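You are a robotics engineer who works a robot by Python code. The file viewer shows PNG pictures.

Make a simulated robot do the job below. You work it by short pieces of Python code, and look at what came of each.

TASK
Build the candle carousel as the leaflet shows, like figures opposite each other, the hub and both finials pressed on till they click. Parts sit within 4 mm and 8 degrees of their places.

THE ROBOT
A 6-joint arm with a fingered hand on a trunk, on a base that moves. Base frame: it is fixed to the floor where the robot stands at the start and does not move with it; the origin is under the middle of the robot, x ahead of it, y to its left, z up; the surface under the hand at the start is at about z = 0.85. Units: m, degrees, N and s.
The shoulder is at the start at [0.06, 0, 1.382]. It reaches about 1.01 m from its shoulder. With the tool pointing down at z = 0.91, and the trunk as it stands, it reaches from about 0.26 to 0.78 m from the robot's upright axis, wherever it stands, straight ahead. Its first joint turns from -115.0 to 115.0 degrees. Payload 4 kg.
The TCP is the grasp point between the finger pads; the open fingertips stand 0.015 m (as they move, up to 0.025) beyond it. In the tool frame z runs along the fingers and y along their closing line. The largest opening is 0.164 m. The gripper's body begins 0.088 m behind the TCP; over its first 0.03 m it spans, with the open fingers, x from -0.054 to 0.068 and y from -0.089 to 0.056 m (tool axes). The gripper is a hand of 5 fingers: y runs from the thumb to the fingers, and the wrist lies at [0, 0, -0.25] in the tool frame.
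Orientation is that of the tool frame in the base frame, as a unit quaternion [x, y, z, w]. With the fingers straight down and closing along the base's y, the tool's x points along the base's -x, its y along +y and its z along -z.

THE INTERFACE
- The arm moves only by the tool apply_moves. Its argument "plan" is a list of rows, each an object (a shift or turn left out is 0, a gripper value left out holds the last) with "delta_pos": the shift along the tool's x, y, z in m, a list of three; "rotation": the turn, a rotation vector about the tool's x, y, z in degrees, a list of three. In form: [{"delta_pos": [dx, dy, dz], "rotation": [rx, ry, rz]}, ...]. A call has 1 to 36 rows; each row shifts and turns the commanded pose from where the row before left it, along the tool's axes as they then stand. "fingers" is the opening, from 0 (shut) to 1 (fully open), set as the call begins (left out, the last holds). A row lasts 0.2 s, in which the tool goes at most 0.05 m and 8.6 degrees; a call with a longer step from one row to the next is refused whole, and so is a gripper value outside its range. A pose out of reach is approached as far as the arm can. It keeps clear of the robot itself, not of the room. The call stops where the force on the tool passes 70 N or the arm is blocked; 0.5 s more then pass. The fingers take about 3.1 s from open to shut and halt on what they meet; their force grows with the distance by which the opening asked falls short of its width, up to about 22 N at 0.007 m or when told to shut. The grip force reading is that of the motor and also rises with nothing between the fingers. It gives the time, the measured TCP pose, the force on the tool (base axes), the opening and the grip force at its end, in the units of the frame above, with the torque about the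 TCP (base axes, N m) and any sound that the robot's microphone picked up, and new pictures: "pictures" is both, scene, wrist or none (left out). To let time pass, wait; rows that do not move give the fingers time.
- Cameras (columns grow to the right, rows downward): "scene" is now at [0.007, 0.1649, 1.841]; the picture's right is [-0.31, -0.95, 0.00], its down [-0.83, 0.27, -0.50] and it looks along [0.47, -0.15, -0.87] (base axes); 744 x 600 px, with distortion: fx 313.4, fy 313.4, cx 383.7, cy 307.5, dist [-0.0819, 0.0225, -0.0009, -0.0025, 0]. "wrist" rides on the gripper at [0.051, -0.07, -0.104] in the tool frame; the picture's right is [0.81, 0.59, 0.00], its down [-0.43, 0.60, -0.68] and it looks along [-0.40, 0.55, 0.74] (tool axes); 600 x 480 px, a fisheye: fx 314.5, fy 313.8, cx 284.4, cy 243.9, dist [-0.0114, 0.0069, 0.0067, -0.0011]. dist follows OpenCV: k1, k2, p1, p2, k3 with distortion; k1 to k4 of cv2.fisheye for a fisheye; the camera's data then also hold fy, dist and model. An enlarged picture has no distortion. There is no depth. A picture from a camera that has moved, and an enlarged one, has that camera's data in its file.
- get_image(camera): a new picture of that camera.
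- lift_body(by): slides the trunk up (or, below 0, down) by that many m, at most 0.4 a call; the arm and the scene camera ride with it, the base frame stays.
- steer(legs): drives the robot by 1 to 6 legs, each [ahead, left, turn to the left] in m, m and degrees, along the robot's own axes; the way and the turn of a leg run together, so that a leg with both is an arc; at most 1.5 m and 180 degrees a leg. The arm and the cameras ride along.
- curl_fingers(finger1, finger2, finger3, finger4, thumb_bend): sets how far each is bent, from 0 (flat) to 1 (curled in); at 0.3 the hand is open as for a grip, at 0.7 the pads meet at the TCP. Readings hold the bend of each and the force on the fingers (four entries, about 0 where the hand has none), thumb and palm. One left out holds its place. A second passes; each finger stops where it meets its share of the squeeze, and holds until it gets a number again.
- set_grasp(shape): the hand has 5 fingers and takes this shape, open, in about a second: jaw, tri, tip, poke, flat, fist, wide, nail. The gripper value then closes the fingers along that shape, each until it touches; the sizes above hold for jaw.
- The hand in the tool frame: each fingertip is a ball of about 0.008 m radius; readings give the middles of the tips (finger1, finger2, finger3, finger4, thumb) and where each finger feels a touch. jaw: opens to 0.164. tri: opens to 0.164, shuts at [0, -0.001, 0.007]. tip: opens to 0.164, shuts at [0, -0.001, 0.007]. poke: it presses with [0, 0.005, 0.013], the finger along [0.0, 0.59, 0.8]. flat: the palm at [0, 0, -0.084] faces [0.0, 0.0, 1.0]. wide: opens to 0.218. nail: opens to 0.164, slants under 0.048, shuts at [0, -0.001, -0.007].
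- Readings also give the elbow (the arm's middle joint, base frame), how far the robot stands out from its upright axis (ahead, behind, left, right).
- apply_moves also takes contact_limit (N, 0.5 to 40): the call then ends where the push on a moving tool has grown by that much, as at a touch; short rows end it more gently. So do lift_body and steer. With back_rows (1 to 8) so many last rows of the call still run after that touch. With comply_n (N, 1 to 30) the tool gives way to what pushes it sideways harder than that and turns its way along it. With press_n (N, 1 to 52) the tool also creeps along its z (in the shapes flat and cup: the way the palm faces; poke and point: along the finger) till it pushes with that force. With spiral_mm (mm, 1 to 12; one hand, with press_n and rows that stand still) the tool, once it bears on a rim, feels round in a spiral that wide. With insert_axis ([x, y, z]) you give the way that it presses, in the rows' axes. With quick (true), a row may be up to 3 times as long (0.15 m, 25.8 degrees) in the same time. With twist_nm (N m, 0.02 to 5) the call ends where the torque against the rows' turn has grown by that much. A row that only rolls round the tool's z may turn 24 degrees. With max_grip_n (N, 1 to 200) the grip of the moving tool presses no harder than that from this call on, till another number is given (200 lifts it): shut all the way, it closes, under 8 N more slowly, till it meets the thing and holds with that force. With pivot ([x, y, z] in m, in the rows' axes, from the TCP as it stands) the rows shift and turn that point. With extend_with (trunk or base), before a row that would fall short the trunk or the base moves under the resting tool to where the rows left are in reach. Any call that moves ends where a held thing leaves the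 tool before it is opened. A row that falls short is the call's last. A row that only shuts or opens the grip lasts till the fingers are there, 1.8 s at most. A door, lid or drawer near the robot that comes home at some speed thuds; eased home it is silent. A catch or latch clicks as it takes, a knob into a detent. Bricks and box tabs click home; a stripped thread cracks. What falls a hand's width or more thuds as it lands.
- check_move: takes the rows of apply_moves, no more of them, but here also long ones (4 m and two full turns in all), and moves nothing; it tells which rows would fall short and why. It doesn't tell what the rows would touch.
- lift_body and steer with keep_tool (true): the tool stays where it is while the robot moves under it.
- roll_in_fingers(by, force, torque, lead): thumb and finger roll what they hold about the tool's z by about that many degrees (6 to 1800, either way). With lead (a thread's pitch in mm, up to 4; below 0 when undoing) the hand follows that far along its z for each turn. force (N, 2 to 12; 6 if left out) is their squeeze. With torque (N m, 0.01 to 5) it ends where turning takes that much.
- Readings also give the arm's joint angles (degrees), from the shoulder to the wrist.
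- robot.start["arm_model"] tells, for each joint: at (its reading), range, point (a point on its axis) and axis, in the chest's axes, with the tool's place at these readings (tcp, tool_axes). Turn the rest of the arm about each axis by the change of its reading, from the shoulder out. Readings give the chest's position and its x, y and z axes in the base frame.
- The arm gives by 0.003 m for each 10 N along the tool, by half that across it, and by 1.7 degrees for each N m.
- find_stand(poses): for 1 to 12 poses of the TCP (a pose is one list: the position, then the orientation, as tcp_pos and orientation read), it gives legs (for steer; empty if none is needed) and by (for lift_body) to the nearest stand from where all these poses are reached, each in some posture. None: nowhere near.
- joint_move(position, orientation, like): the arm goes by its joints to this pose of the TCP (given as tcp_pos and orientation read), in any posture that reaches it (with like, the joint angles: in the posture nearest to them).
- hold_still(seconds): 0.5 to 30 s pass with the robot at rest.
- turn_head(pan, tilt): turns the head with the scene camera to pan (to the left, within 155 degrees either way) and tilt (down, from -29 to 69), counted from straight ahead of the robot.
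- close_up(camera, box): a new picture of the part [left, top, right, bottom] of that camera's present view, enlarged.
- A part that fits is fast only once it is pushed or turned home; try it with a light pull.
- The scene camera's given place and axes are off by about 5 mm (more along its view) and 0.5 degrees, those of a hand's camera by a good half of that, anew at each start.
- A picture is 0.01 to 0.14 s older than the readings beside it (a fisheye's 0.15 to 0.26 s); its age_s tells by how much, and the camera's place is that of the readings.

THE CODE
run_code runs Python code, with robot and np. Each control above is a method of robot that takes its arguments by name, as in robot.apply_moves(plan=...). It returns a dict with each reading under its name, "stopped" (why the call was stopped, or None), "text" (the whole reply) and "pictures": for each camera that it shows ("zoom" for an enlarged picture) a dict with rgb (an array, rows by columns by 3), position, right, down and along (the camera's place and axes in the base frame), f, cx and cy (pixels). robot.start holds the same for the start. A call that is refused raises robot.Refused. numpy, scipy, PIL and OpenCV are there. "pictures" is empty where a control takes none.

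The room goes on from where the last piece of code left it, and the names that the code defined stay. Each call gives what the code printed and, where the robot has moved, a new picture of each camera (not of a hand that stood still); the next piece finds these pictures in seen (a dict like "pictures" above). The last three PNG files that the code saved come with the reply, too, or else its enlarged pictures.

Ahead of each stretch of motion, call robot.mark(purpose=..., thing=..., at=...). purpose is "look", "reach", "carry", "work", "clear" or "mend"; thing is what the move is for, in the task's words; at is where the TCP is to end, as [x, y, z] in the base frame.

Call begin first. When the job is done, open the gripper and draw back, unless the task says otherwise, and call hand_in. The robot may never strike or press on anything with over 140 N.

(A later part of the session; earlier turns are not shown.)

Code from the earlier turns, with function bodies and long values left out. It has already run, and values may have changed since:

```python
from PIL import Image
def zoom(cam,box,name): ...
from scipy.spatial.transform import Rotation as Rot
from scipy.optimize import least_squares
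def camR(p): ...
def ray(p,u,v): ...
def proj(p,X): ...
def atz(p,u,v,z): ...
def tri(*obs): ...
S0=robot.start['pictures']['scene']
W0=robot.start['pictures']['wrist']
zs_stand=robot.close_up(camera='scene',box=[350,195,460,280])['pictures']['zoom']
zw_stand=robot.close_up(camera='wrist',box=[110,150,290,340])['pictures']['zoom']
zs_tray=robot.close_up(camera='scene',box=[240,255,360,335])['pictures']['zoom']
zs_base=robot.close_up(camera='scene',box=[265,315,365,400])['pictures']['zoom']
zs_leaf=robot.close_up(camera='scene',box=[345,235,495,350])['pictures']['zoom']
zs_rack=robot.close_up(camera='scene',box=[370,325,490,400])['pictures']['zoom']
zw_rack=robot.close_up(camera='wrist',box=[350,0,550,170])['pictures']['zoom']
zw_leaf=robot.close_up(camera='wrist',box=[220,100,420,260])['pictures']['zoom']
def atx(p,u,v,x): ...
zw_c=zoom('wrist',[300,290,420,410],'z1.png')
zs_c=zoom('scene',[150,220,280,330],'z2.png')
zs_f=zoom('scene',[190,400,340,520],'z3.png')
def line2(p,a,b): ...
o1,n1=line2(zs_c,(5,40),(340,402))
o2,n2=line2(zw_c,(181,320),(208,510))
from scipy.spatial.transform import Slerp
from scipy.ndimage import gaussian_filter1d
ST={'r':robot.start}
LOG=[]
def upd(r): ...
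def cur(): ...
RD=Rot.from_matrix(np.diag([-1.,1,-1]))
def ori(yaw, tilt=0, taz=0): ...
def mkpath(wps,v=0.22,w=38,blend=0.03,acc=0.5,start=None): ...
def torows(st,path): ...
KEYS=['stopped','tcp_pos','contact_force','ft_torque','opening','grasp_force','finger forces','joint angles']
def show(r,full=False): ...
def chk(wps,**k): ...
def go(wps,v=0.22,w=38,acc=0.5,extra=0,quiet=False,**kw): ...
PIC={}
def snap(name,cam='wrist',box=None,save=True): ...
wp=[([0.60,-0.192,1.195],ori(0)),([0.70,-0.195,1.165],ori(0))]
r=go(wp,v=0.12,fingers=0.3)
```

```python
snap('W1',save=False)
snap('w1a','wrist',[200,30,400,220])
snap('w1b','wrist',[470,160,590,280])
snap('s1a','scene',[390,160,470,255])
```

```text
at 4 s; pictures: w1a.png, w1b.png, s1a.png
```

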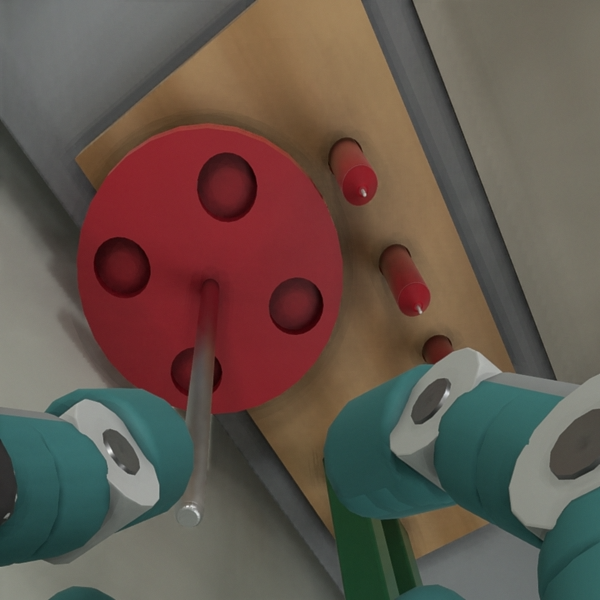

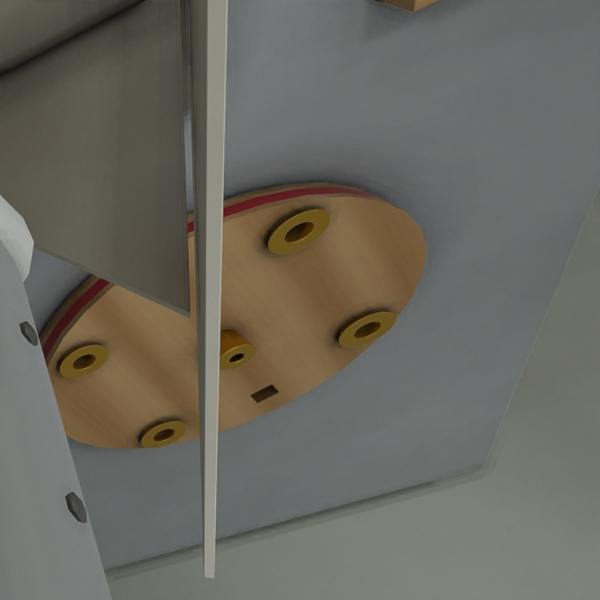

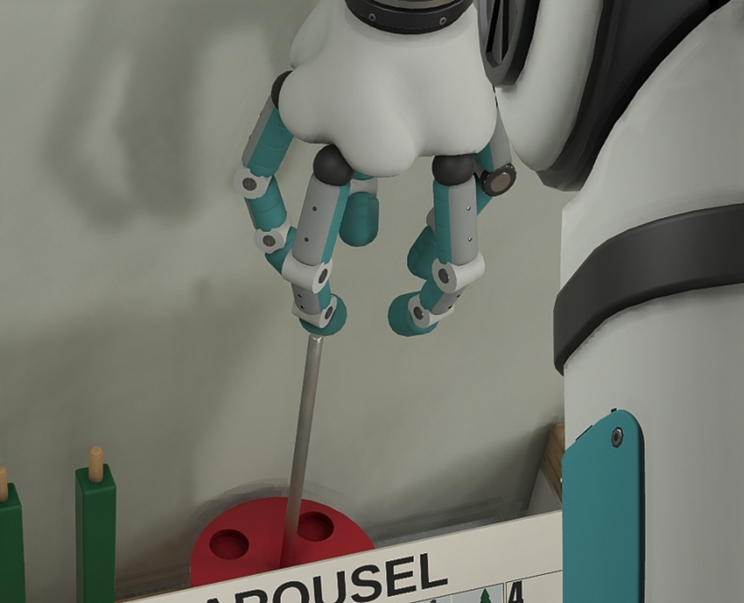

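```python
snap('w1c','wrist',[500,10,600,140])
snap('w1d','wrist',[170,120,420,330])
snap('w1e','wrist',[215,45,325,155])
```

```text
at 4 s; pictures: w1c.png, w1d.png, w1e.png
```

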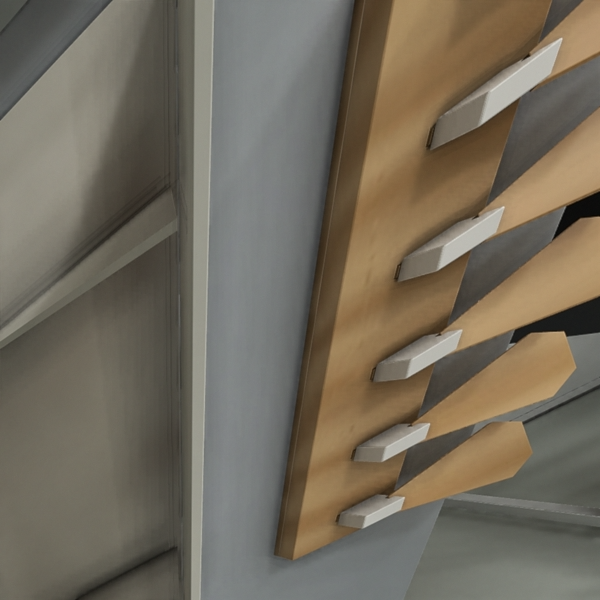

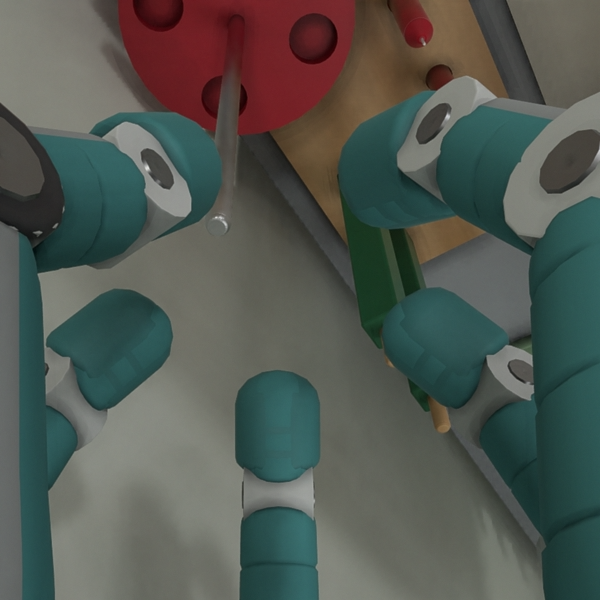

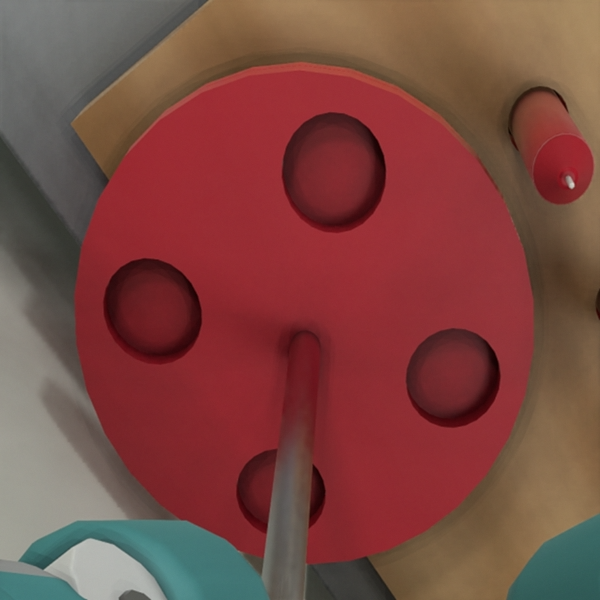

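```python
PIC['zs_f']=dict(zs_f,cam='scene')
CAL={'wrist':np.zeros(6),'scene':np.zeros(6)}
def cal(p,c=None):
    if isinstance(p,str):p=PIC[p]
    c=CAL[p['cam']] if c is None else c
    R=camR(p);q={k:v for k,v in p.items()}
    q['position']=np.array(p['position'])+R@c[:3]+p.get('dpos',0);R2=R@Rot.from_rotvec(c[3:]).as_matrix()
    q['right'],q['down'],q['along']=R2.T;return q
def P(n,X):return proj(cal(n),X)
def AZ(n,u,v,z):return atz(cal(n),u,v,z)
def TRI(*o):return tri(*[(cal(n),u,v) for n,u,v in o])
OBS={
'postL':[('zs_stand',137,275),('zw_stand',363,511),('w1d',442,426)],
'postR':[('zs_stand',241,256),('zw_stand',287,458)],
'holeA':[('zs_stand',386,358),('zw_stand',180,183),('w1e',280,491)],
'holeB':[('s1a',315,525),('w1e',152,310)],
'shaft':[('zs_stand',481,131),('w1a',189,516)],
'c1':[('zs_base',399,113),('w1b',83,360),('zw_leaf',470,570)],
'c2':[('zs_base',152,263),('w1b',163,434),('zw_c',532,20)],
'c3':[('zs_base',287,491),('w1b',367,330)],
'c4':[('zs_base',542,325),('w1b',299,231)],
's1':[('zs_base',509,196),('zw_leaf',521,502)],
's2':[('zs_base',179,404),('w1b',264,394)],
'ctr':[('zs_base',340,283),('w1b',236,357)],
'leafTL':[('zs_leaf',34,157),('zw_c',201,290),('w1b',214,577)],
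'leafBL':[('zs_leaf',115,559),('zw_leaf',503,359)],
'tabFL':[('zs_f',123,271),('w1b',488,465)],
'tabBL':[('zs_c',361,399),('zw_c',191,307)],
'beamh1':[('zs_tray',122,408),('zw_c',277,163)],
'rackBL':[('zs_rack',55,313),('w1c',294,559)],
}
PT={}
def bundle(verbose=True,extra=None):
    names=list(OBS)
    X0=np.array([TRI(*OBS[n])[0] for n in names])
    pre={}
    for n in names:
        for (pn,u,v) in OBS[n]:
            p=PIC[pn];o,d=ray(p,u,v);R=camR(p);pre[(n,pn)]=(o,R,R.T@d,p['cam'])
    def res(x,det=False):
        c={'wrist':x[:6],'scene':x[6:12]};X=x[12:].reshape(-1,3);out=[];D={}
        dR={k:Rot.from_rotvec(v[3:]).as_matrix() for k,v in c.items()}
        for i,n in enumerate(names):
            for (pn,u,v) in OBS[n]:
                o,R,dc,cm=pre[(n,pn)];oo=o+R@c[cm][:3];d=R@dR[cm]@dc
                w=X[i]-oo;L=np.linalg.norm(w);e=w-d*(w@d)
                out+=list(e/np.hypot(0.0003,0.0015*L));D.setdefault(n,[]).append(round(np.linalg.norm(e)*1000,1))
        out+=list(x[:3]/0.002)+list(x[3:6]/np.radians(0.25))+list(x[6:9]/0.004)+list(x[9:12]/np.radians(0.4))
        if extra is not None: out+=list(extra(c,dict(zip(names,X))))
        return D if det else np.array(out)
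    s=least_squares(res,np.r_[CAL['wrist'],CAL['scene'],X0.ravel()],loss='soft_l1',f_scale=2,x_scale=0.001)
    CAL['wrist']=s.x[:6];CAL['scene']=s.x[6:12]
    sd=np.sqrt(np.diag(np.linalg.pinv(s.jac.T@s.jac)))
    for i,k in enumerate(CAL):print(k,CAL[k][:3]*1000,np.degrees(CAL[k][3:]),'sd',sd[6*i:6*i+3]*1000,np.degrees(sd[6*i+3:6*i+6]))
    D=res(s.x,True)
    for i,n in enumerate(names):
        PT[n]=s.x[12+3*i:15+3*i]
        if verbose is True or (verbose and n in verbose):print(n,PT[n],D[n],'sd',np.round(sd[12+3*i:15+3*i]*1000,1))
bundle()
print(PIC['w1d']['f'],PIC['w1e']['f'])
tp,tR=cur()
print(P('w1d',tp+tR.apply(np.array(ST['r']['fingertips']))))
print(P('s1a',tp+tR.apply(np.array(ST['r']['fingertips']))))
```

```text
wrist [-0.052  -0.0808 -1.28  ] [0.0644 0.1304 0.1619] sd [1.928  1.9151 2.0661] [0.2013 0.1995 0.1447]
scene [-3.7952  0.9141  3.7062] [-0.0514 -0.3173  0.1349] sd [3.6809 3.3507 3.5738] [0.1986 0.2217 0.2094]
postL [ 0.7285 -0.0112  1.0501] [np.float64(0.7), np.float64(0.4), np.float64(0.3)] sd [2.3 2.6 2.6]
postR [ 0.7258 -0.0651  1.0502] [np.float64(0.3), np.float64(0.1)] sd [3.2 2.7 3. ]
holeA [ 0.7541 -0.1632  0.907 ] [np.float64(0.4), np.float64(0.4), np.float64(0.3)] sd [2.4 2.7 3.1]
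holeB [ 0.7509 -0.2196  0.9077] [np.float64(0.1), np.float64(0.0)] sd [2.5 2.6 4.7]
shaft [ 0.724  -0.189   1.0985] [np.float64(0.3), np.float64(0.0)] sd [2.2 2.5 3.2]
c1 [0.5142 0.2449 0.8782] [np.float64(0.5), np.float64(0.4), np.float64(0.3)] sd [3.  3.1 3.5]
c2 [0.4747 0.3712 0.8774] [np.float64(0.9), np.float64(1.1), np.float64(1.5)] sd [3.3 3.4 3.9]
c3 [0.3476 0.3312 0.8789] [np.float64(0.6), np.float64(0.4)] sd [3.3 3.3 3.9]
c4 [0.3876 0.2048 0.8789] [np.float64(0.1), np.float64(0.0)] sd [3.1 3.1 3.4]
s1 [0.4578 0.2047 0.8732] [np.float64(0.1), np.float64(0.0)] sd [3.  3.3 3.8]
s2 [0.4043 0.3717 0.8739] [np.float64(0.8), np.float64(0.5)] sd [3.4 3.5 4. ]
ctr [0.4309 0.2879 0.8917] [np.float64(0.1), np.float64(0.1)] sd [3.2 3.2 3.6]
leafTL [0.5719 0.0884 1.1176] [np.float64(1.2), np.float64(0.4), np.float64(0.2)] sd [2.4 2.4 2.5]
leafBL [0.4232 0.0953 0.8567] [np.float64(0.0), np.float64(0.0)] sd [2.8 3.1 3.7]
tabFL [0.2288 0.6358 0.8522] [np.float64(0.3), np.float64(0.3)] sd [4.  4.6 5.4]
tabBL [0.8129 0.6066 0.8517] [np.float64(0.8), np.float64(0.5)] sd [5.2 5.3 5.8]
beamh1 [0.6587 0.4336 0.8676] [np.float64(0.0), np.float64(0.0)] sd [4.  4.1 4.8]
rackBL [0.3379 0.0847 0.8753] [np.float64(0.6), np.float64(0.2)] sd [3.  3.  3.2]
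671.1 1300.1
[[376.3116 185.0675]
 [410.5699 336.9147]
 [273.7972 400.4769]
 [129.9527 335.8845]
 [165.7809 179.0241]]
[[400.4502 309.8277]
 [323.     308.5078]
 [297.207  260.9733]
 [354.2317 227.9838]
 [420.3635 259.7146]]
at 4 s; pictures: none, as the robot has not moved
```

```python
def atplane(p,u,v,o0,n):
    o,d=ray(p,u,v);return o+d*((o0-o)@n)/(d@n)
tp,tR=cur()
a=np.radians(126);er=tR.apply([np.cos(a),np.sin(a),0]);ez=tR.apply([0,0,1]);nn=np.cross(er,ez)
J=[]
for uv in[(284,89),(251,181),(271,239),(297,261)]:
    X=atplane(cal('s1a'),*uv,tp,nn)-tp;J.append([X@er,X@ez])
J=np.array(J);print(J,np.linalg.norm(np.diff(J,axis=0),axis=1))
p=snap('tmp','scene',[400,180,520,290],save=False);p=dict(p);
for k in('position','right','down','along'):p[k]=S0[k]
tp0=np.array(robot.start['tcp_pos']);J=[]
for uv in[(305,228),(233,289),(200,327),(186,346)]:
    X=atplane(cal(p),*uv,tp0,nn)-tp0;J.append([X@er,X@ez])
J=np.array(J);print(J,np.linalg.norm(np.diff(J,axis=0),axis=1))
print('table back',AZ('w1a',2,127,.851),AZ('w1a',338,594,.851),PT['tabBL'])
o1,n1=line2(cal('zs_c'),(5,40),(340,402));o2,n2=line2(cal('zw_c'),(181,320),(208,510))
print(np.linalg.solve(np.array([n1[:2],n2[:2]]),[n1@o1-n1[2],n2@o2-n2[2]]))
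E=np.array([AZ('w1e',u,v,.907) for u,v in[(75,320),(300,70),(534,330),(330,562),(150,140),(470,165),(130,470),(480,480)]])
def circ(E):
    A=np.c_[2*E[:,:2],np.ones(len(E))];s=np.linalg.lstsq(A,(E[:,:2]**2).sum(1),rcond=None)[0];return s[:2],np.sqrt(s[2]+s[:2]@s[:2])
print('platform',circ(E))
H=np.array([AZ('w1e',u,v,.907) for u,v in[(333,172),(152,310),(280,491),(453,377)]]);print(H,H.mean(0),np.linalg.norm(H-H.mean(0),axis=1))
print('hole dia',np.linalg.norm(AZ('w1e',282,172,.907)-AZ('w1e',385,172,.907)))
print('shaft dia',np.linalg.norm(AZ('w1a',177,516,1.097)-AZ('w1a',202,516,1.097)))
print('stand',[AZ('w1a',u,v,.875) for u,v in[(76,160),(360,0),(512,370),(420,557)]])
print('candle holes',[AZ('w1a',u,v,.875) for u,v in[(345,157),(395,262),(438,350)]])
```

```text
[[ 0.0474 -0.0892]
 [ 0.0594 -0.0348]
 [ 0.0466 -0.0029]
 [ 0.032   0.0071]] [0.0557 0.0344 0.0176]
[[ 0.0457 -0.088 ]
 [ 0.0725 -0.0403]
 [ 0.085  -0.0095]
 [ 0.0903  0.0063]] [0.0547 0.0332 0.0167]
table back [ 0.771  -0.2884  0.851 ] [0.7886 0.035  0.851 ] [0.8129 0.6066 0.8517]
[0.8342 0.6306]
platform (array([ 0.725, -0.189]), np.float64(0.05916215538763258))
[[ 0.695  -0.2165  0.907 ]
 [ 0.7511 -0.2195  0.907 ]
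 [ 0.754  -0.1634  0.907 ]
 [ 0.6977 -0.1601  0.907 ]] [ 0.7244 -0.1899  0.907 ] [0.0397 0.0398 0.0397 0.04  ]
hole dia 0.02484746619295906
shaft dia 0.006663477999474515
stand [array([ 0.7468, -0.2596,  0.875 ]), array([ 0.6176, -0.2318,  0.875 ]), array([ 0.6276, -0.0561,  0.875 ]), array([0.7228, 0.0231, 0.875 ])]
candle holes [array([ 0.6497, -0.1901,  0.875 ]), array([ 0.6524, -0.1392,  0.875 ]), array([ 0.6546, -0.0887,  0.875 ])]
at 4 s; pictures: 041_zoom.png
```

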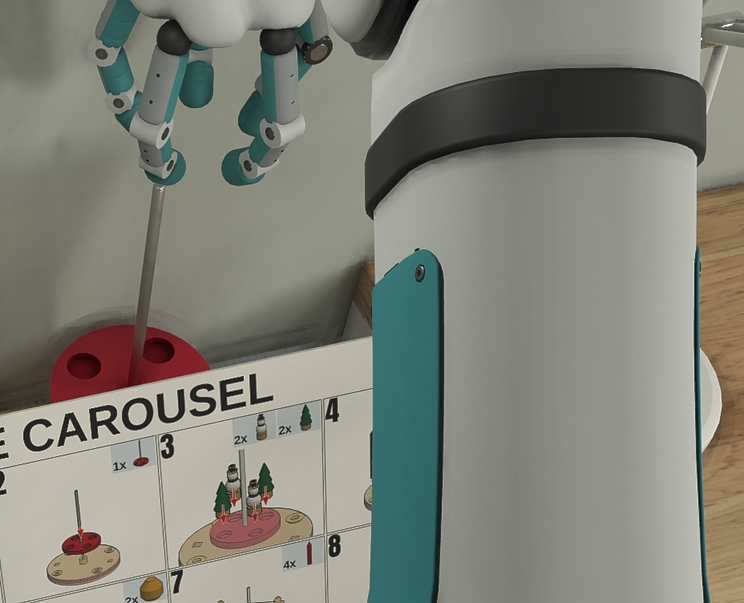

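```python
robot.mark(purpose='reach',thing='rotor (turntable with shaft)',at=[0.7243,-0.189,1.079])
r=go([([0.7243,-0.189,1.128],ori(-21),0.06),([0.7243,-0.189,1.079],ori(-21),0.06)],fingers=0.16,acc=0.4)
print(r['stands out'],r['fingertips'])
snap('w2a','wrist',[200,40,400,280])
snap('w2b','wrist',[330,0,600,270])
snap('s2a','scene',[390,175,470,255])
```

```text
{'stopped': None, 'tcp_pos': [0.7239, -0.1884, 1.0785], 'contact_force': [0.1, -0.2, 0.0], 'ft_torque': [0.01, 0.01, 0.0], 'opening': 0.0255, 'grasp_force': 0.0, 'finger forces': [0.0, 0.0, 0.1, 0.1, 0.0, 0.0], 'joint angles': [15.9, 60.7, 0.0, 62.5, 0.1, 56.5, -85.4]} z [ 0.002  -0.0004 -1.    ] yaw -20.51
  extra {"joints allow a turn about the tool's z of": [250.0, -80.0]}
  err mm [-0.4  0.6 -0.5] deg [-0.0209 -0.1127  0.4928]
[0.782, 0.308, 0.308, 0.308] [[0.0213, -0.0069, 0.007], [0.0125, 0.0166, 0.0062], [-0.0136, 0.0181, 0.0071], [-0.0203, -0.0064, 0.006], [0.0003, -0.0217, 0.0071]]
at 6 s; pictures: scene, wrist, w2a.png, w2b.png, s2a.png
```

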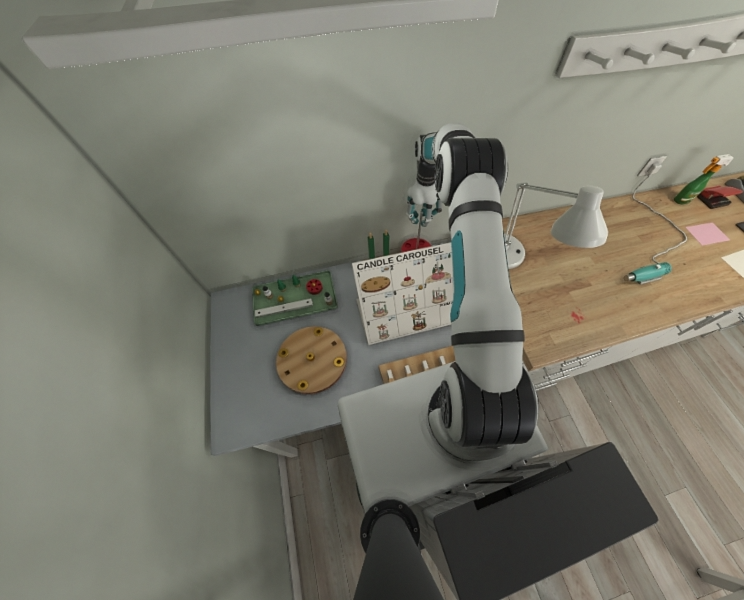

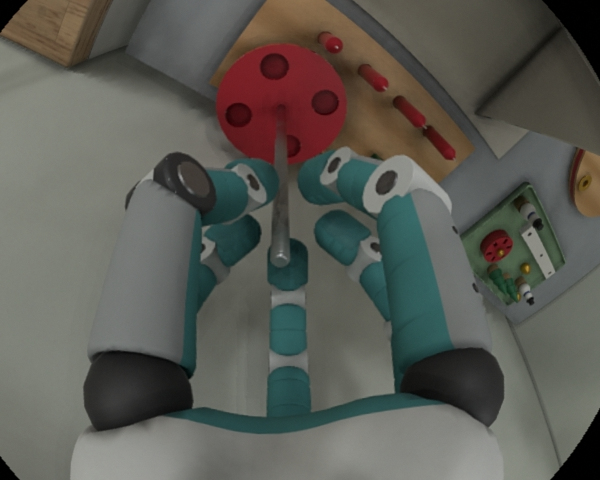

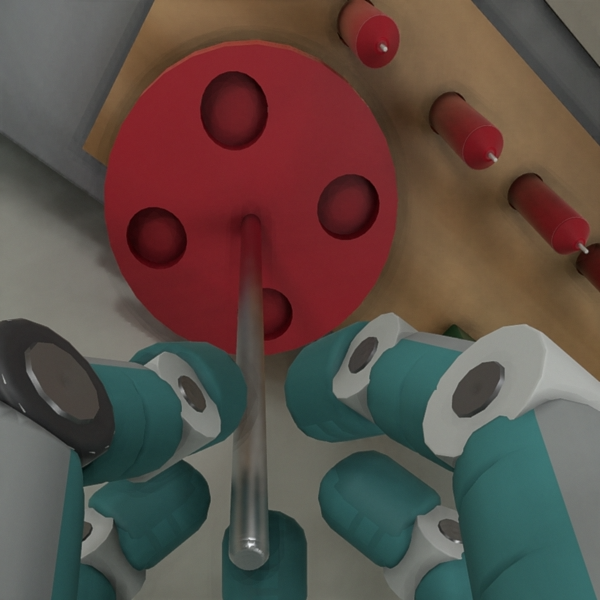

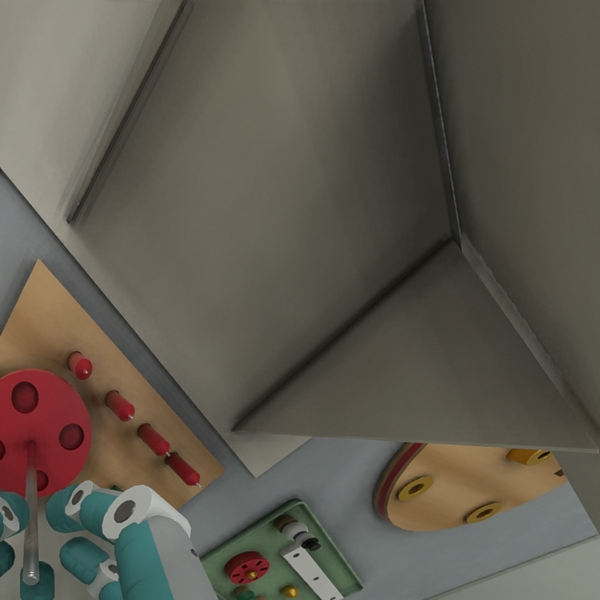

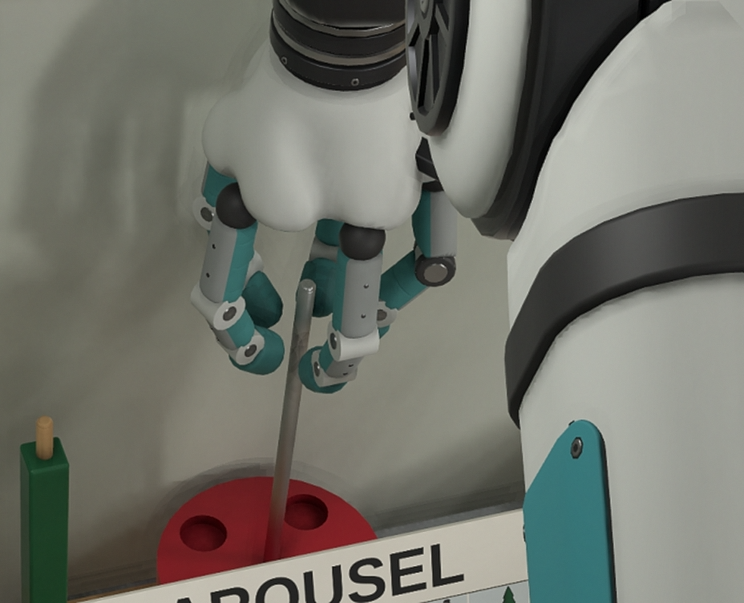

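```python
snap('w2c','wrist',[310,20,470,180])
snap('w2d','wrist',[455,180,585,320])
snap('w2e','wrist',[230,220,350,420])
```

```text
at 6 s; pictures: w2c.png, w2d.png, w2e.png
```

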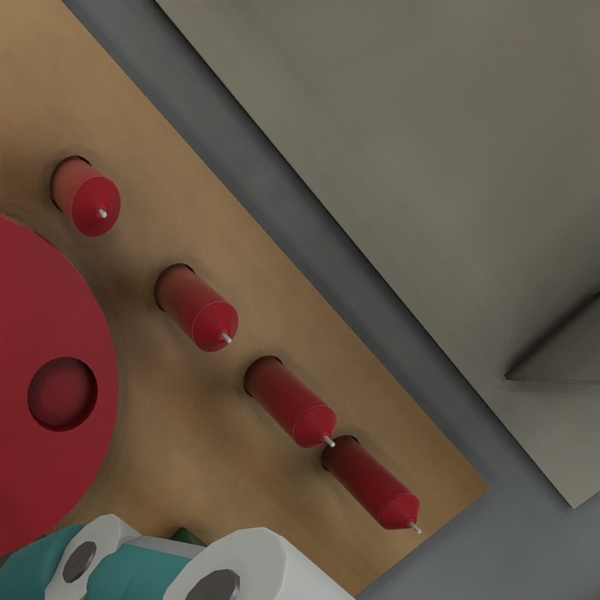

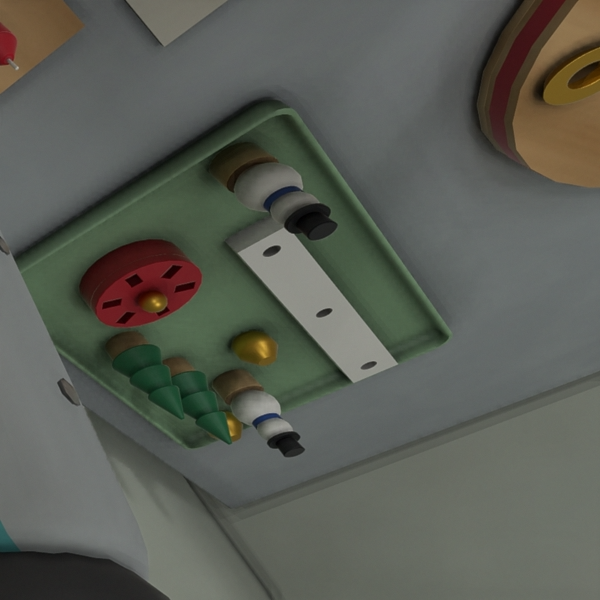

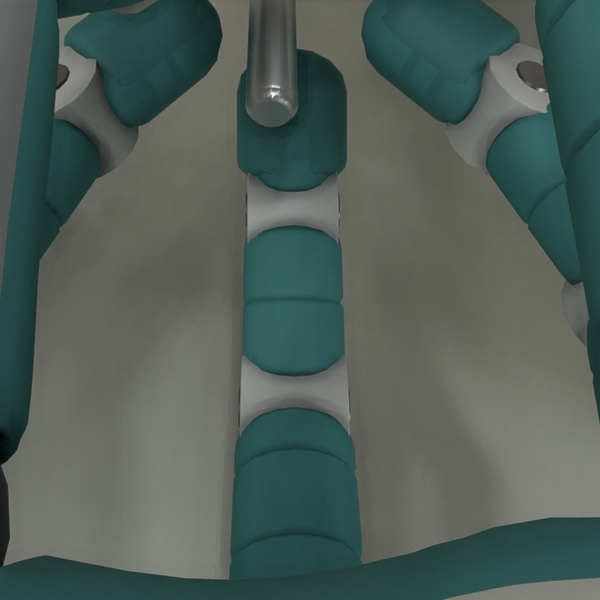

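```python
snap('w2f','wrist',[70,330,210,470])
snap('w2g','wrist',[380,330,520,470])
snap('w2h','wrist',[190,130,400,290])
```

```text
at 6 s; pictures: w2f.png, w2g.png, w2h.png
```

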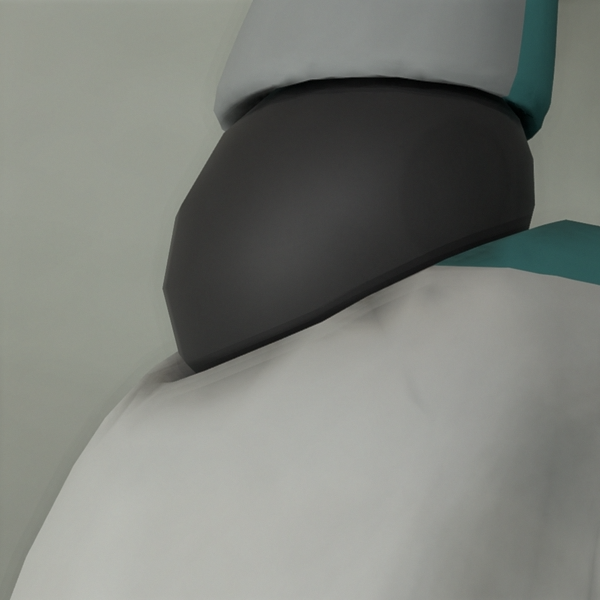

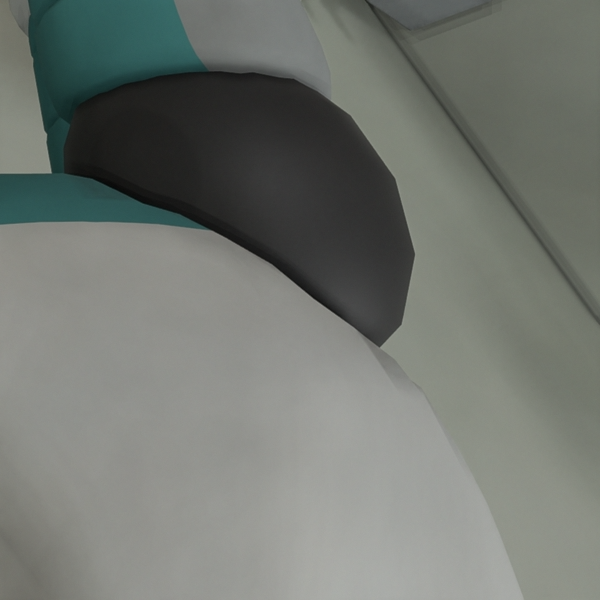

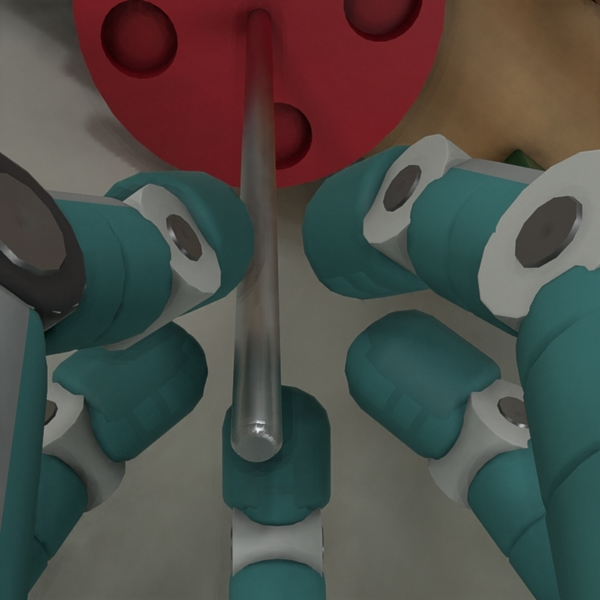

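```python
def cone(n,pts):
    D=np.array([ray(PIC[n],u,v)[1] for u,v in pts]);a=np.linalg.lstsq(D,np.ones(len(D)),rcond=None)[0]
    return a/np.linalg.norm(a),np.arccos(1/np.linalg.norm(a))
tp,tR=cur()
pw=PIC['w2e'];CO=tR.inv().apply(np.array(pw['position'])-tp);CR=tR.inv().as_matrix()@camR(pw)
print(CO,CR)
dT,aT=cone('w2f',[(226,131),(178,215),(163,288),(178,350),(533,160),(535,205)])
d1,a1=cone('w2g',[(345,110),(396,180),(415,254),(402,325),(66,150),(64,170)])
dT=camR(pw).T@dT;d1=camR(pw).T@d1
print(np.degrees([aT,a1]))
F3=[(camR(pw).T@ray(pw,u,v)[1],L) for u,v,L in[(292.5,110,0.155),(293.5,210,0.16),(295,395,0.155),(296,570,0.14)]]
n3=np.array([-np.sin(np.radians(126)),np.cos(np.radians(126)),0])
def handres(c,X=None):
    c=c['wrist'];o=CO+CR@c[:3];R=CR@Rot.from_rotvec(c[3:]).as_matrix()
    out=[(o+R@d*L)@n3/0.0002 for d,L in F3]
    for d,a in((dT,-90),(d1,-18)):
        B=np.array([0.046*np.cos(np.radians(a)),0.046*np.sin(np.radians(a)),-0.088]);w=B-o;dd=R@d
        out+=list((w-dd*(w@dd))/0.001)
    return np.array(out)
print(handres({'wrist':np.zeros(6)}))
OBS['holeB'].append(('w2a',156,237))
OBS['holeC']=[('w1e',333,172),('w2a',234,110)]
OBS['holeD']=[('w1e',453,377),('w2c',62,394)]
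OBS['shaft']+= [('w2e',272,109),('s2a',307,286)]
OBS['cand1']=[('w1e',570,184),('w2c',103,214)]
OBS['cand2']=[('w1a',420,313),('w2c',230,341)]
OBS['beamh1'].append(('w2d',368,365))
OBS['beamh2']=[('zs_tray',274,377),('w2d',323,312)]
OBS['beamh3']=[('zs_tray',423,345),('w2d',271,250)]
OBS['hubball']=[('zs_tray',460,238),('w2d',153,301)]
OBS['tree2']=[('zs_tray',334,176),('w2d',183,419)]
OBS['tree1']=[('zs_tray',240,203),('w2d',231,443)]
OBS['snow2']=[('zs_tray',542,293),('w2d',323,230)]
OBS['snow1']=[('zs_tray',158,256),('w2d',294,450)]
OBS['fin2']=[('zs_tray',257,326),('w2d',254,348)]
OBS['c1'].append(('w2b',415,488));OBS['c2'].append(('w2b',483,513))
bundle(extra=handres);print(handres(CAL))
print('shaft in tool',tR.inv().apply(PT['shaft']-tp))
```

```text
[ 0.0526 -0.0706 -0.1042] [[ 0.8081 -0.434  -0.3982]
 [ 0.589   0.5938  0.5481]
 [-0.0014 -0.6775  0.7355]]
[9.7079 9.2832]
[-14.4757 -15.3986 -15.4833 -14.1887  -1.0063  -2.0584   0.1898  -3.3698  -0.5418   0.8072]
wrist [-3.3607  0.4115  0.7822] [0.2588 0.2055 0.1472] sd [0.3966 0.7694 0.9351] [0.13   0.1403 0.1188]
scene [-4.9842 -0.6958  7.7145] [-0.0753 -0.2467 -0.0018] sd [3.5943 3.1854 3.6317] [0.1681 0.1931 0.1714]
postL [ 0.7315 -0.0116  1.0475] [np.float64(0.4), np.float64(0.2), np.float64(0.1)] sd [1.1 1.3 1.4]
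postR [ 0.729  -0.0656  1.0473] [np.float64(0.5), np.float64(0.1)] sd [2.4 1.5 2.2]
holeA [ 0.7571 -0.1641  0.9041] [np.float64(0.6), np.float64(0.4), np.float64(0.3)] sd [1.3 1.1 2.2]
holeB [ 0.7537 -0.2206  0.9038] [np.float64(0.9), np.float64(0.6), np.float64(0.5)] sd [1.5 0.8 3.9]
shaft [ 0.7283 -0.1893  1.0939] [np.float64(0.9), np.float64(0.8), np.float64(0.4), np.float64(1.0)] sd [1.  0.8 1.4]
c1 [0.516  0.2432 0.876 ] [np.float64(0.9), np.float64(0.1), np.float64(0.6), np.float64(0.6)] sd [1.7 2.1 1.9]
c2 [0.4762 0.3692 0.8755] [np.float64(1.2), np.float64(0.7), np.float64(2.1), np.float64(0.8)] sd [2.  2.6 2.3]
c3 [0.3495 0.3296 0.8769] [np.float64(0.7), np.float64(0.4)] sd [2.2 2.6 2.6]
c4 [0.3896 0.2034 0.877 ] [np.float64(0.1), np.float64(0.0)] sd [1.9 2.2 2.3]
s1 [0.4599 0.2034 0.8707] [np.float64(0.1), np.float64(0.0)] sd [1.7 2.4 2.7]
s2 [0.4061 0.3702 0.8717] [np.float64(0.9), np.float64(0.5)] sd [2.2 2.7 2.7]
ctr [0.4328 0.2866 0.8895] [np.float64(0.2), np.float64(0.1)] sd [2.  2.4 2.4]
leafTL [0.5747 0.0879 1.1153] [np.float64(0.7), np.float64(0.3), np.float64(0.1)] sd [1.1 1.3 1.3]
leafBL [0.4254 0.0941 0.8544] [np.float64(0.2), np.float64(0.1)] sd [1.5 2.1 2.8]
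tabFL [0.2304 0.6335 0.8501] [np.float64(0.1), np.float64(0.1)] sd [3.  4.  3.7]
tabBL [0.8146 0.6058 0.8474] [np.float64(0.9), np.float64(0.5)] sd [3.8 4.6 4.1]
beamh1 [0.66   0.4321 0.8645] [np.float64(0.4), np.float64(0.4), np.float64(0.3)] sd [2.2 2.9 2.5]
rackBL [0.3399 0.0833 0.8738] [np.float64(0.4), np.float64(0.2)] sd [1.9 2.  2.2]
holeC [ 0.6981 -0.2171  0.8986] [np.float64(0.5), np.float64(0.4)] sd [ 1.9  1.3 13. ]
holeD [ 0.7016 -0.1586  0.8947] [np.float64(0.3), np.float64(0.2)] sd [ 3.4  6.  21.9]
cand1 [ 0.6524 -0.1945  0.959 ] [np.float64(0.2), np.float64(0.1)] sd [ 0.8  4.2 20.5]
cand2 [ 0.6554 -0.1237  0.9026] [np.float64(0.4), np.float64(0.2)] sd [ 1.2 22.4 55. ]
beamh2 [0.654  0.3451 0.8643] [np.float64(0.2), np.float64(0.1)] sd [2.  2.8 2.4]
beamh3 [0.6482 0.2574 0.8647] [np.float64(0.5), np.float64(0.1)] sd [1.8 2.5 2.2]
hubball [0.7069 0.2208 0.8784] [np.float64(0.4), np.float64(0.1)] sd [1.7 2.4 2.2]
tree2 [0.7439 0.2808 0.9191] [np.float64(0.1), np.float64(0.0)] sd [1.9 2.6 2.2]
tree1 [0.7405 0.3361 0.9186] [np.float64(1.0), np.float64(0.3)] sd [2.  2.7 2.3]
snow2 [0.6288 0.1822 0.9172] [np.float64(0.9), np.float64(0.2)] sd [1.6 2.2 1.9]
snow1 [0.722  0.3875 0.9152] [np.float64(0.3), np.float64(0.1)] sd [2.1 2.9 2.4]
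fin2 [0.6953 0.3503 0.8616] [np.float64(0.8), np.float64(0.3)] sd [2.1 2.8 2.5]
[-0.3458 -1.0759 -0.5381  1.3931  0.1683  0.2316  0.1511 -0.2114 -0.0691  0.1807]
shaft in tool [-0.0044  0.0006 -0.0154]
at 6 s; pictures: none, as the robot has not moved
```

```python
for n in['W0','w1a','w1e','w2a','w2e']:
    p=PIC[n];tp,tR=p['tcp'];print(n,p['position'],tp,tR.inv().apply(np.array(p['position'])-tp),np.degrees(Rot.from_matrix(tR.inv().as_matrix()@camR(p)@CR.T).as_rotvec()))
for n in['S0','s1a','s2a']:
    p=PIC[n];print(n,p['position'],p['right'],p['along'])
AM=robot.start['arm_model']
def fk(q,chest_p,chest_ax):
    R=np.eye(3);t=np.zeros(3);pts=[]
    for i in range(7):
        ax=np.array(AM['axis'][i]);pt=np.array(AM['point'][i]);pts.append(R@pt+t)
        if np.linalg.norm(ax)<.5:continue
        Ri=Rot.from_rotvec(ax/np.linalg.norm(ax)*np.radians(q[i]-AM['at'][i])).as_matrix()
        t=t+R@(pt-Ri@pt);R=R@Ri
    C=np.array(chest_ax).T
    return C@(R@np.array(AM['tcp'])+t)+chest_p,Rot.from_matrix(C@R@np.array(AM['tool_axes']).T),np.array(pts)@C.T+chest_p
for l in [robot.start]+LOG:
    a=fk(l['joint angles'],np.array(l['chest position']),l['chest axes']);print(a[0],l['tcp_pos'],a[1].as_quat(),l['orientation'],l['chest position'],l['robot x, y, heading'])
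```

```text
W0 [ 0.4174 -0.2585  1.3027] [ 0.4678 -0.1881  1.1988] [ 0.0505 -0.0705 -0.1038] [ 0.1398 -0.1343 -0.2083]
w1a [ 0.6491 -0.2662  1.269 ] [ 0.6995 -0.1962  1.1649] [ 0.0505 -0.0701 -0.104 ] [ 0.1128 -0.0693 -0.1661]
w1e [ 0.6491 -0.2662  1.269 ] [ 0.6995 -0.1962  1.1649] [ 0.0505 -0.0701 -0.104 ] [ 0.1128 -0.0693 -0.1661]
w2a [ 0.6497 -0.2361  1.1826] [ 0.7239 -0.1884  1.0785] [ 0.0526 -0.0706 -0.1042] [0. 0. 0.]
w2e [ 0.6497 -0.2361  1.1826] [ 0.7239 -0.1884  1.0785] [ 0.0526 -0.0706 -0.1042] [0. 0. 0.]
S0 [0.007  0.1649 1.841 ] [-0.306  -0.952   0.0005] [ 0.474  -0.1528 -0.8672]
s1a [0.0088 0.1647 1.841 ] [-0.306  -0.952   0.0007] [ 0.4732 -0.1527 -0.8676]
s2a [0.0093 0.1647 1.841 ] [-0.306  -0.952   0.0008] [ 0.4729 -0.1527 -0.8678]
[ 0.4664 -0.1875  1.198 ] [0.4678, -0.1881, 1.1988] [ 0.0008  1.      0.0004 -0.0009] [0.001, 1.0, 0.0, -0.001] [0.0018, 0.0012, 1.3813] [0.0022, -0.0002, 0.1]
[ 0.6979 -0.1968  1.1665] [0.6995, -0.1962, 1.1649] [-0.0001  1.      0.     -0.0005] [0.001, 1.0, 0.0, -0.001] [0.0023, -0.0005, 1.3815] [0.0022, -0.0002, 0.1]
[ 0.7223 -0.1887  1.0808] [0.7239, -0.1884, 1.0785] [0.1783 0.984  0.0004 0.002 ] [0.178, 0.984, 0.0, 0.001] [0.0027, -0.0005, 1.3815] [0.0022, -0.0002, 0.1]
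at 6 s; pictures: none, as the robot has not moved
```

```python
r=robot.get_image(camera='wrist');print(r.keys());print(r['text']);print({k:v for k,v in r['pictures']['wrist'].items() if k!='rgb'})
print({k:v for k,v in seen['wrist'].items() if k!='rgb'})
print([m for m in dir(robot) if not m.startswith('_')])
```

```text
dict_keys(['stopped', 'text', 'taken', 'pictures'])
taken
{'position': array([ 0.6497, -0.2361,  1.1826]), 'right': array([-0.5506,  0.8348, -0.    ]), 'down': array([0.6132, 0.4044, 0.6785]), 'along': array([ 0.5665,  0.3736, -0.7345]), 'f': 314.5, 'cx': 284.4, 'cy': 243.9, 'fy': 313.8, 'dist': array([-0.0114,  0.0069,  0.0067, -0.0011]), 'model': 'fisheye', 'age_s': 0.164}
{'position': array([ 0.6497, -0.2361,  1.1826]), 'right': array([-0.5506,  0.8348, -0.    ]), 'down': array([0.6132, 0.4044, 0.6785]), 'along': array([ 0.5665,  0.3736, -0.7345]), 'f': 314.5, 'cx': 284.4, 'cy': 243.9, 'fy': 313.8, 'dist': array([-0.0114,  0.0069,  0.0067, -0.0011]), 'model': 'fisheye', 'age_s': 0.164}
['Refused', 'start']
at 6 s; pictures: none, as the robot has not moved
```

```python
az=np.radians(-54);CO=np.array([0.0866*np.cos(az),0.0866*np.sin(az),-0.104])
pit=np.arcsin(0.7362);er=np.array([np.cos(az),np.sin(az),0]);al=-er*np.cos(pit)+np.array([0,0,1])*np.sin(pit)
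rt=np.array([-np.sin(az),np.cos(az),0]);CR=np.array([rt,np.cross(al,rt),al]).T
print(CO,CR)
def handpose(p):
    R=camR(p)@CR.T;return np.array(p['position'])-R@CO,Rot.from_matrix(R)
def upd(r):
    ST['r']=r;LOG.append({k:v for k,v in r.items() if k!='pictures'})
    ST['pose']=handpose(robot.get_image(camera='wrist')['pictures']['wrist']);return r
def cur(): return ST['pose'][0].copy(),ST['pose'][1]
ST['pose']=handpose(PIC['w2e'])
for n in['W0','w1a','w2a']:
    a=handpose(PIC[n]);print(a[0],PIC[n]['tcp'][0],a[1].as_quat())
def yawof(R):
    # yaw as in ori(): remove the lean first
    z=R.apply([0,0,1]);ax=np.cross(z,[0,0,-1.]);s=np.linalg.norm(ax)
    Q=(Rot.from_rotvec(ax/s*np.arctan2(s,-z[2])) if s>1e-9 else Rot.identity())*R
    y=Q.apply([0,1,0]);return np.degrees(np.arctan2(-y[0],y[1]))
def show(r,full=False):
    if full: print(r['text']);return
    p,R=cur()
    print('pose',p,'z',R.apply([0,0,1]),'yaw',round(yawof(R),2),{k:(np.round(r[k],4).tolist() if k!='stopped' else r[k]) for k in KEYS if k in r})
    known=set(robot.start.keys())|{"joints allow a turn about the tool's z of"}
    ex={k:v for k,v in r.items() if k not in known}
    if ex: print('  extra',ex)
    for l in r['text'].split('\n'):
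        if ':' not in l or l.split(':')[0] not in r: 
            if l.strip() and not l.startswith('at '): print('  >',l)
bundle(extra=handres,verbose=['shaft','ctr','postL','postR','holeA','c1','s1','s2']);print(handres(CAL))
tp,tR=cur();print('shaft in tool',tR.inv().apply(PT['shaft']-tp))
```

```text
[ 0.0509 -0.0701 -0.104 ] [[ 0.809  -0.4327 -0.3978]
 [ 0.5878  0.5956  0.5475]
 [ 0.     -0.6768  0.7362]]
[ 0.4683 -0.1885  1.1986] [ 0.4678 -0.1881  1.1988] [-0.0001  1.     -0.0004 -0.0001]
[ 0.6999 -0.1962  1.1649] [ 0.6995 -0.1962  1.1649] [ 0.0003  1.     -0.0002 -0.0007]
[ 0.7222 -0.1883  1.0788] [ 0.7239 -0.1884  1.0785] [0.1788 0.9839 0.0008 0.0009]
wrist [-2.4296 -0.1227  0.2435] [0.1832 0.2141 0.1756] sd [0.3921 0.762  0.9214] [0.127  0.1388 0.118 ]
scene [-4.3818 -0.3183  6.8695] [-0.0919 -0.2884  0.045 ] sd [3.5173 3.1774 3.5264] [0.1675 0.1893 0.1703]
postL [ 0.7305 -0.0114  1.0479] [np.float64(0.4), np.float64(0.2), np.float64(0.2)] sd [1.1 1.3 1.4]
postR [ 0.7281 -0.0654  1.0477] [np.float64(0.6), np.float64(0.1)] sd [2.4 1.5 2.1]
holeA [ 0.7561 -0.1637  0.9045] [np.float64(0.7), np.float64(0.4), np.float64(0.3)] sd [1.3 1.1 2.2]
shaft [ 0.7271 -0.1891  1.0942] [np.float64(0.9), np.float64(0.6), np.float64(0.3), np.float64(0.9)] sd [1.  0.8 1.4]
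c1 [0.5151 0.2438 0.8766] [np.float64(0.9), np.float64(0.1), np.float64(0.5), np.float64(0.5)] sd [1.7 2.1 1.9]
s1 [0.459  0.204  0.8713] [np.float64(0.0), np.float64(0.0)] sd [1.7 2.4 2.7]
s2 [0.4053 0.3707 0.8725] [np.float64(0.9), np.float64(0.5)] sd [2.2 2.7 2.7]
ctr [0.432  0.2871 0.8902] [np.float64(0.2), np.float64(0.1)] sd [2.  2.4 2.4]
[-0.0795 -0.96   -0.6417  1.1882  0.0438 -0.0304  0.1877  0.1624 -0.0209  0.132 ]
shaft in tool [-0.0049  0.001  -0.0154]
at 6 s; pictures: none, as the robot has not moved
```

```python
Z={'delta_pos':[0,0,0],'rotation':[0,0,0]}
def step(p,R=None,n=1,extra=0,quiet=False,**kw):
    p0,R0=cur();R=R0 if R is None else R;p=np.array(p,float)
    sl=Slerp([0,1],Rot.concatenate([R0,R]))
    path=[(p0+(p-p0)*t,sl(t)) for t in np.linspace(0,1,n+1)[1:]]
    r=upd(robot.apply_moves(plan=torows((p0,R0),path)+[Z]*extra,**kw))
    if not quiet: show(r);print('  err mm',(cur()[0]-p)*1000)
    return r
def grip(f=0,n=1,**kw):
    r=upd(robot.apply_moves(plan=[Z]*n,fingers=f,**kw));show(r);print('  tips',r['fingertips']);return r
robot.mark(purpose='reach',thing='rotor (turntable with shaft)',at=[0.7268,-0.189,1.077])
step([0.7268,-0.189,1.077],n=2)
grip(0,max_grip_n=14)
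snap('w3a','wrist',[200,40,400,280])
```

```text
pose [ 0.7288 -0.188   1.0765] z [ 0.0038 -0.001  -1.    ] yaw -20.55 {'stopped': None, 'tcp_pos': [0.7296, -0.1878, 1.078], 'contact_force': [0.2, 0.2, -0.1], 'ft_torque': [0.0, -0.01, 0.0], 'opening': 0.0255, 'grasp_force': 0.0, 'finger forces': [0.1, 0.1, 0.0, 0.0, 0.0, 0.0], 'joint angles': [15.9, 61.8, 0.0, 60.6, 0.1, 57.3, -85.3]}
  err mm [ 1.9562  1.0291 -0.4695]
pose [ 0.7298 -0.1895  1.0782] z [ 0.0036  0.0013 -1.    ] yaw -20.58 {'stopped': None, 'tcp_pos': [0.7277, -0.1903, 1.0799], 'contact_force': [-0.4, 0.4, -0.2], 'ft_torque': [0.01, -0.03, 0.0], 'opening': 0.0013, 'grasp_force': 13.6, 'finger forces': [13.7, 13.8, 15.7, 12.2, 14.8, 0.1], 'joint angles': [15.9, 61.7, 0.0, 60.7, 0.1, 57.3, -85.4]}
  extra {'mean force': [0.14, 0.12, 0.4], 'touch': [[0.0042, -0.0011, 0.0072], [0.0023, 0.0032, 0.0076], [-0.0015, 0.0031, 0.0073], [-0.0035, -0.0007, 0.0071], [0.0004, -0.0041, 0.0068]]}
  tips [[0.0077, -0.0029, 0.0066], [0.0043, 0.0071, 0.0073], [-0.0053, 0.0071, 0.0067], [-0.0098, -0.0029, 0.0075], [0.0007, -0.0092, 0.0055]]
at 9 s; pictures: scene, wrist, w3a.png
```

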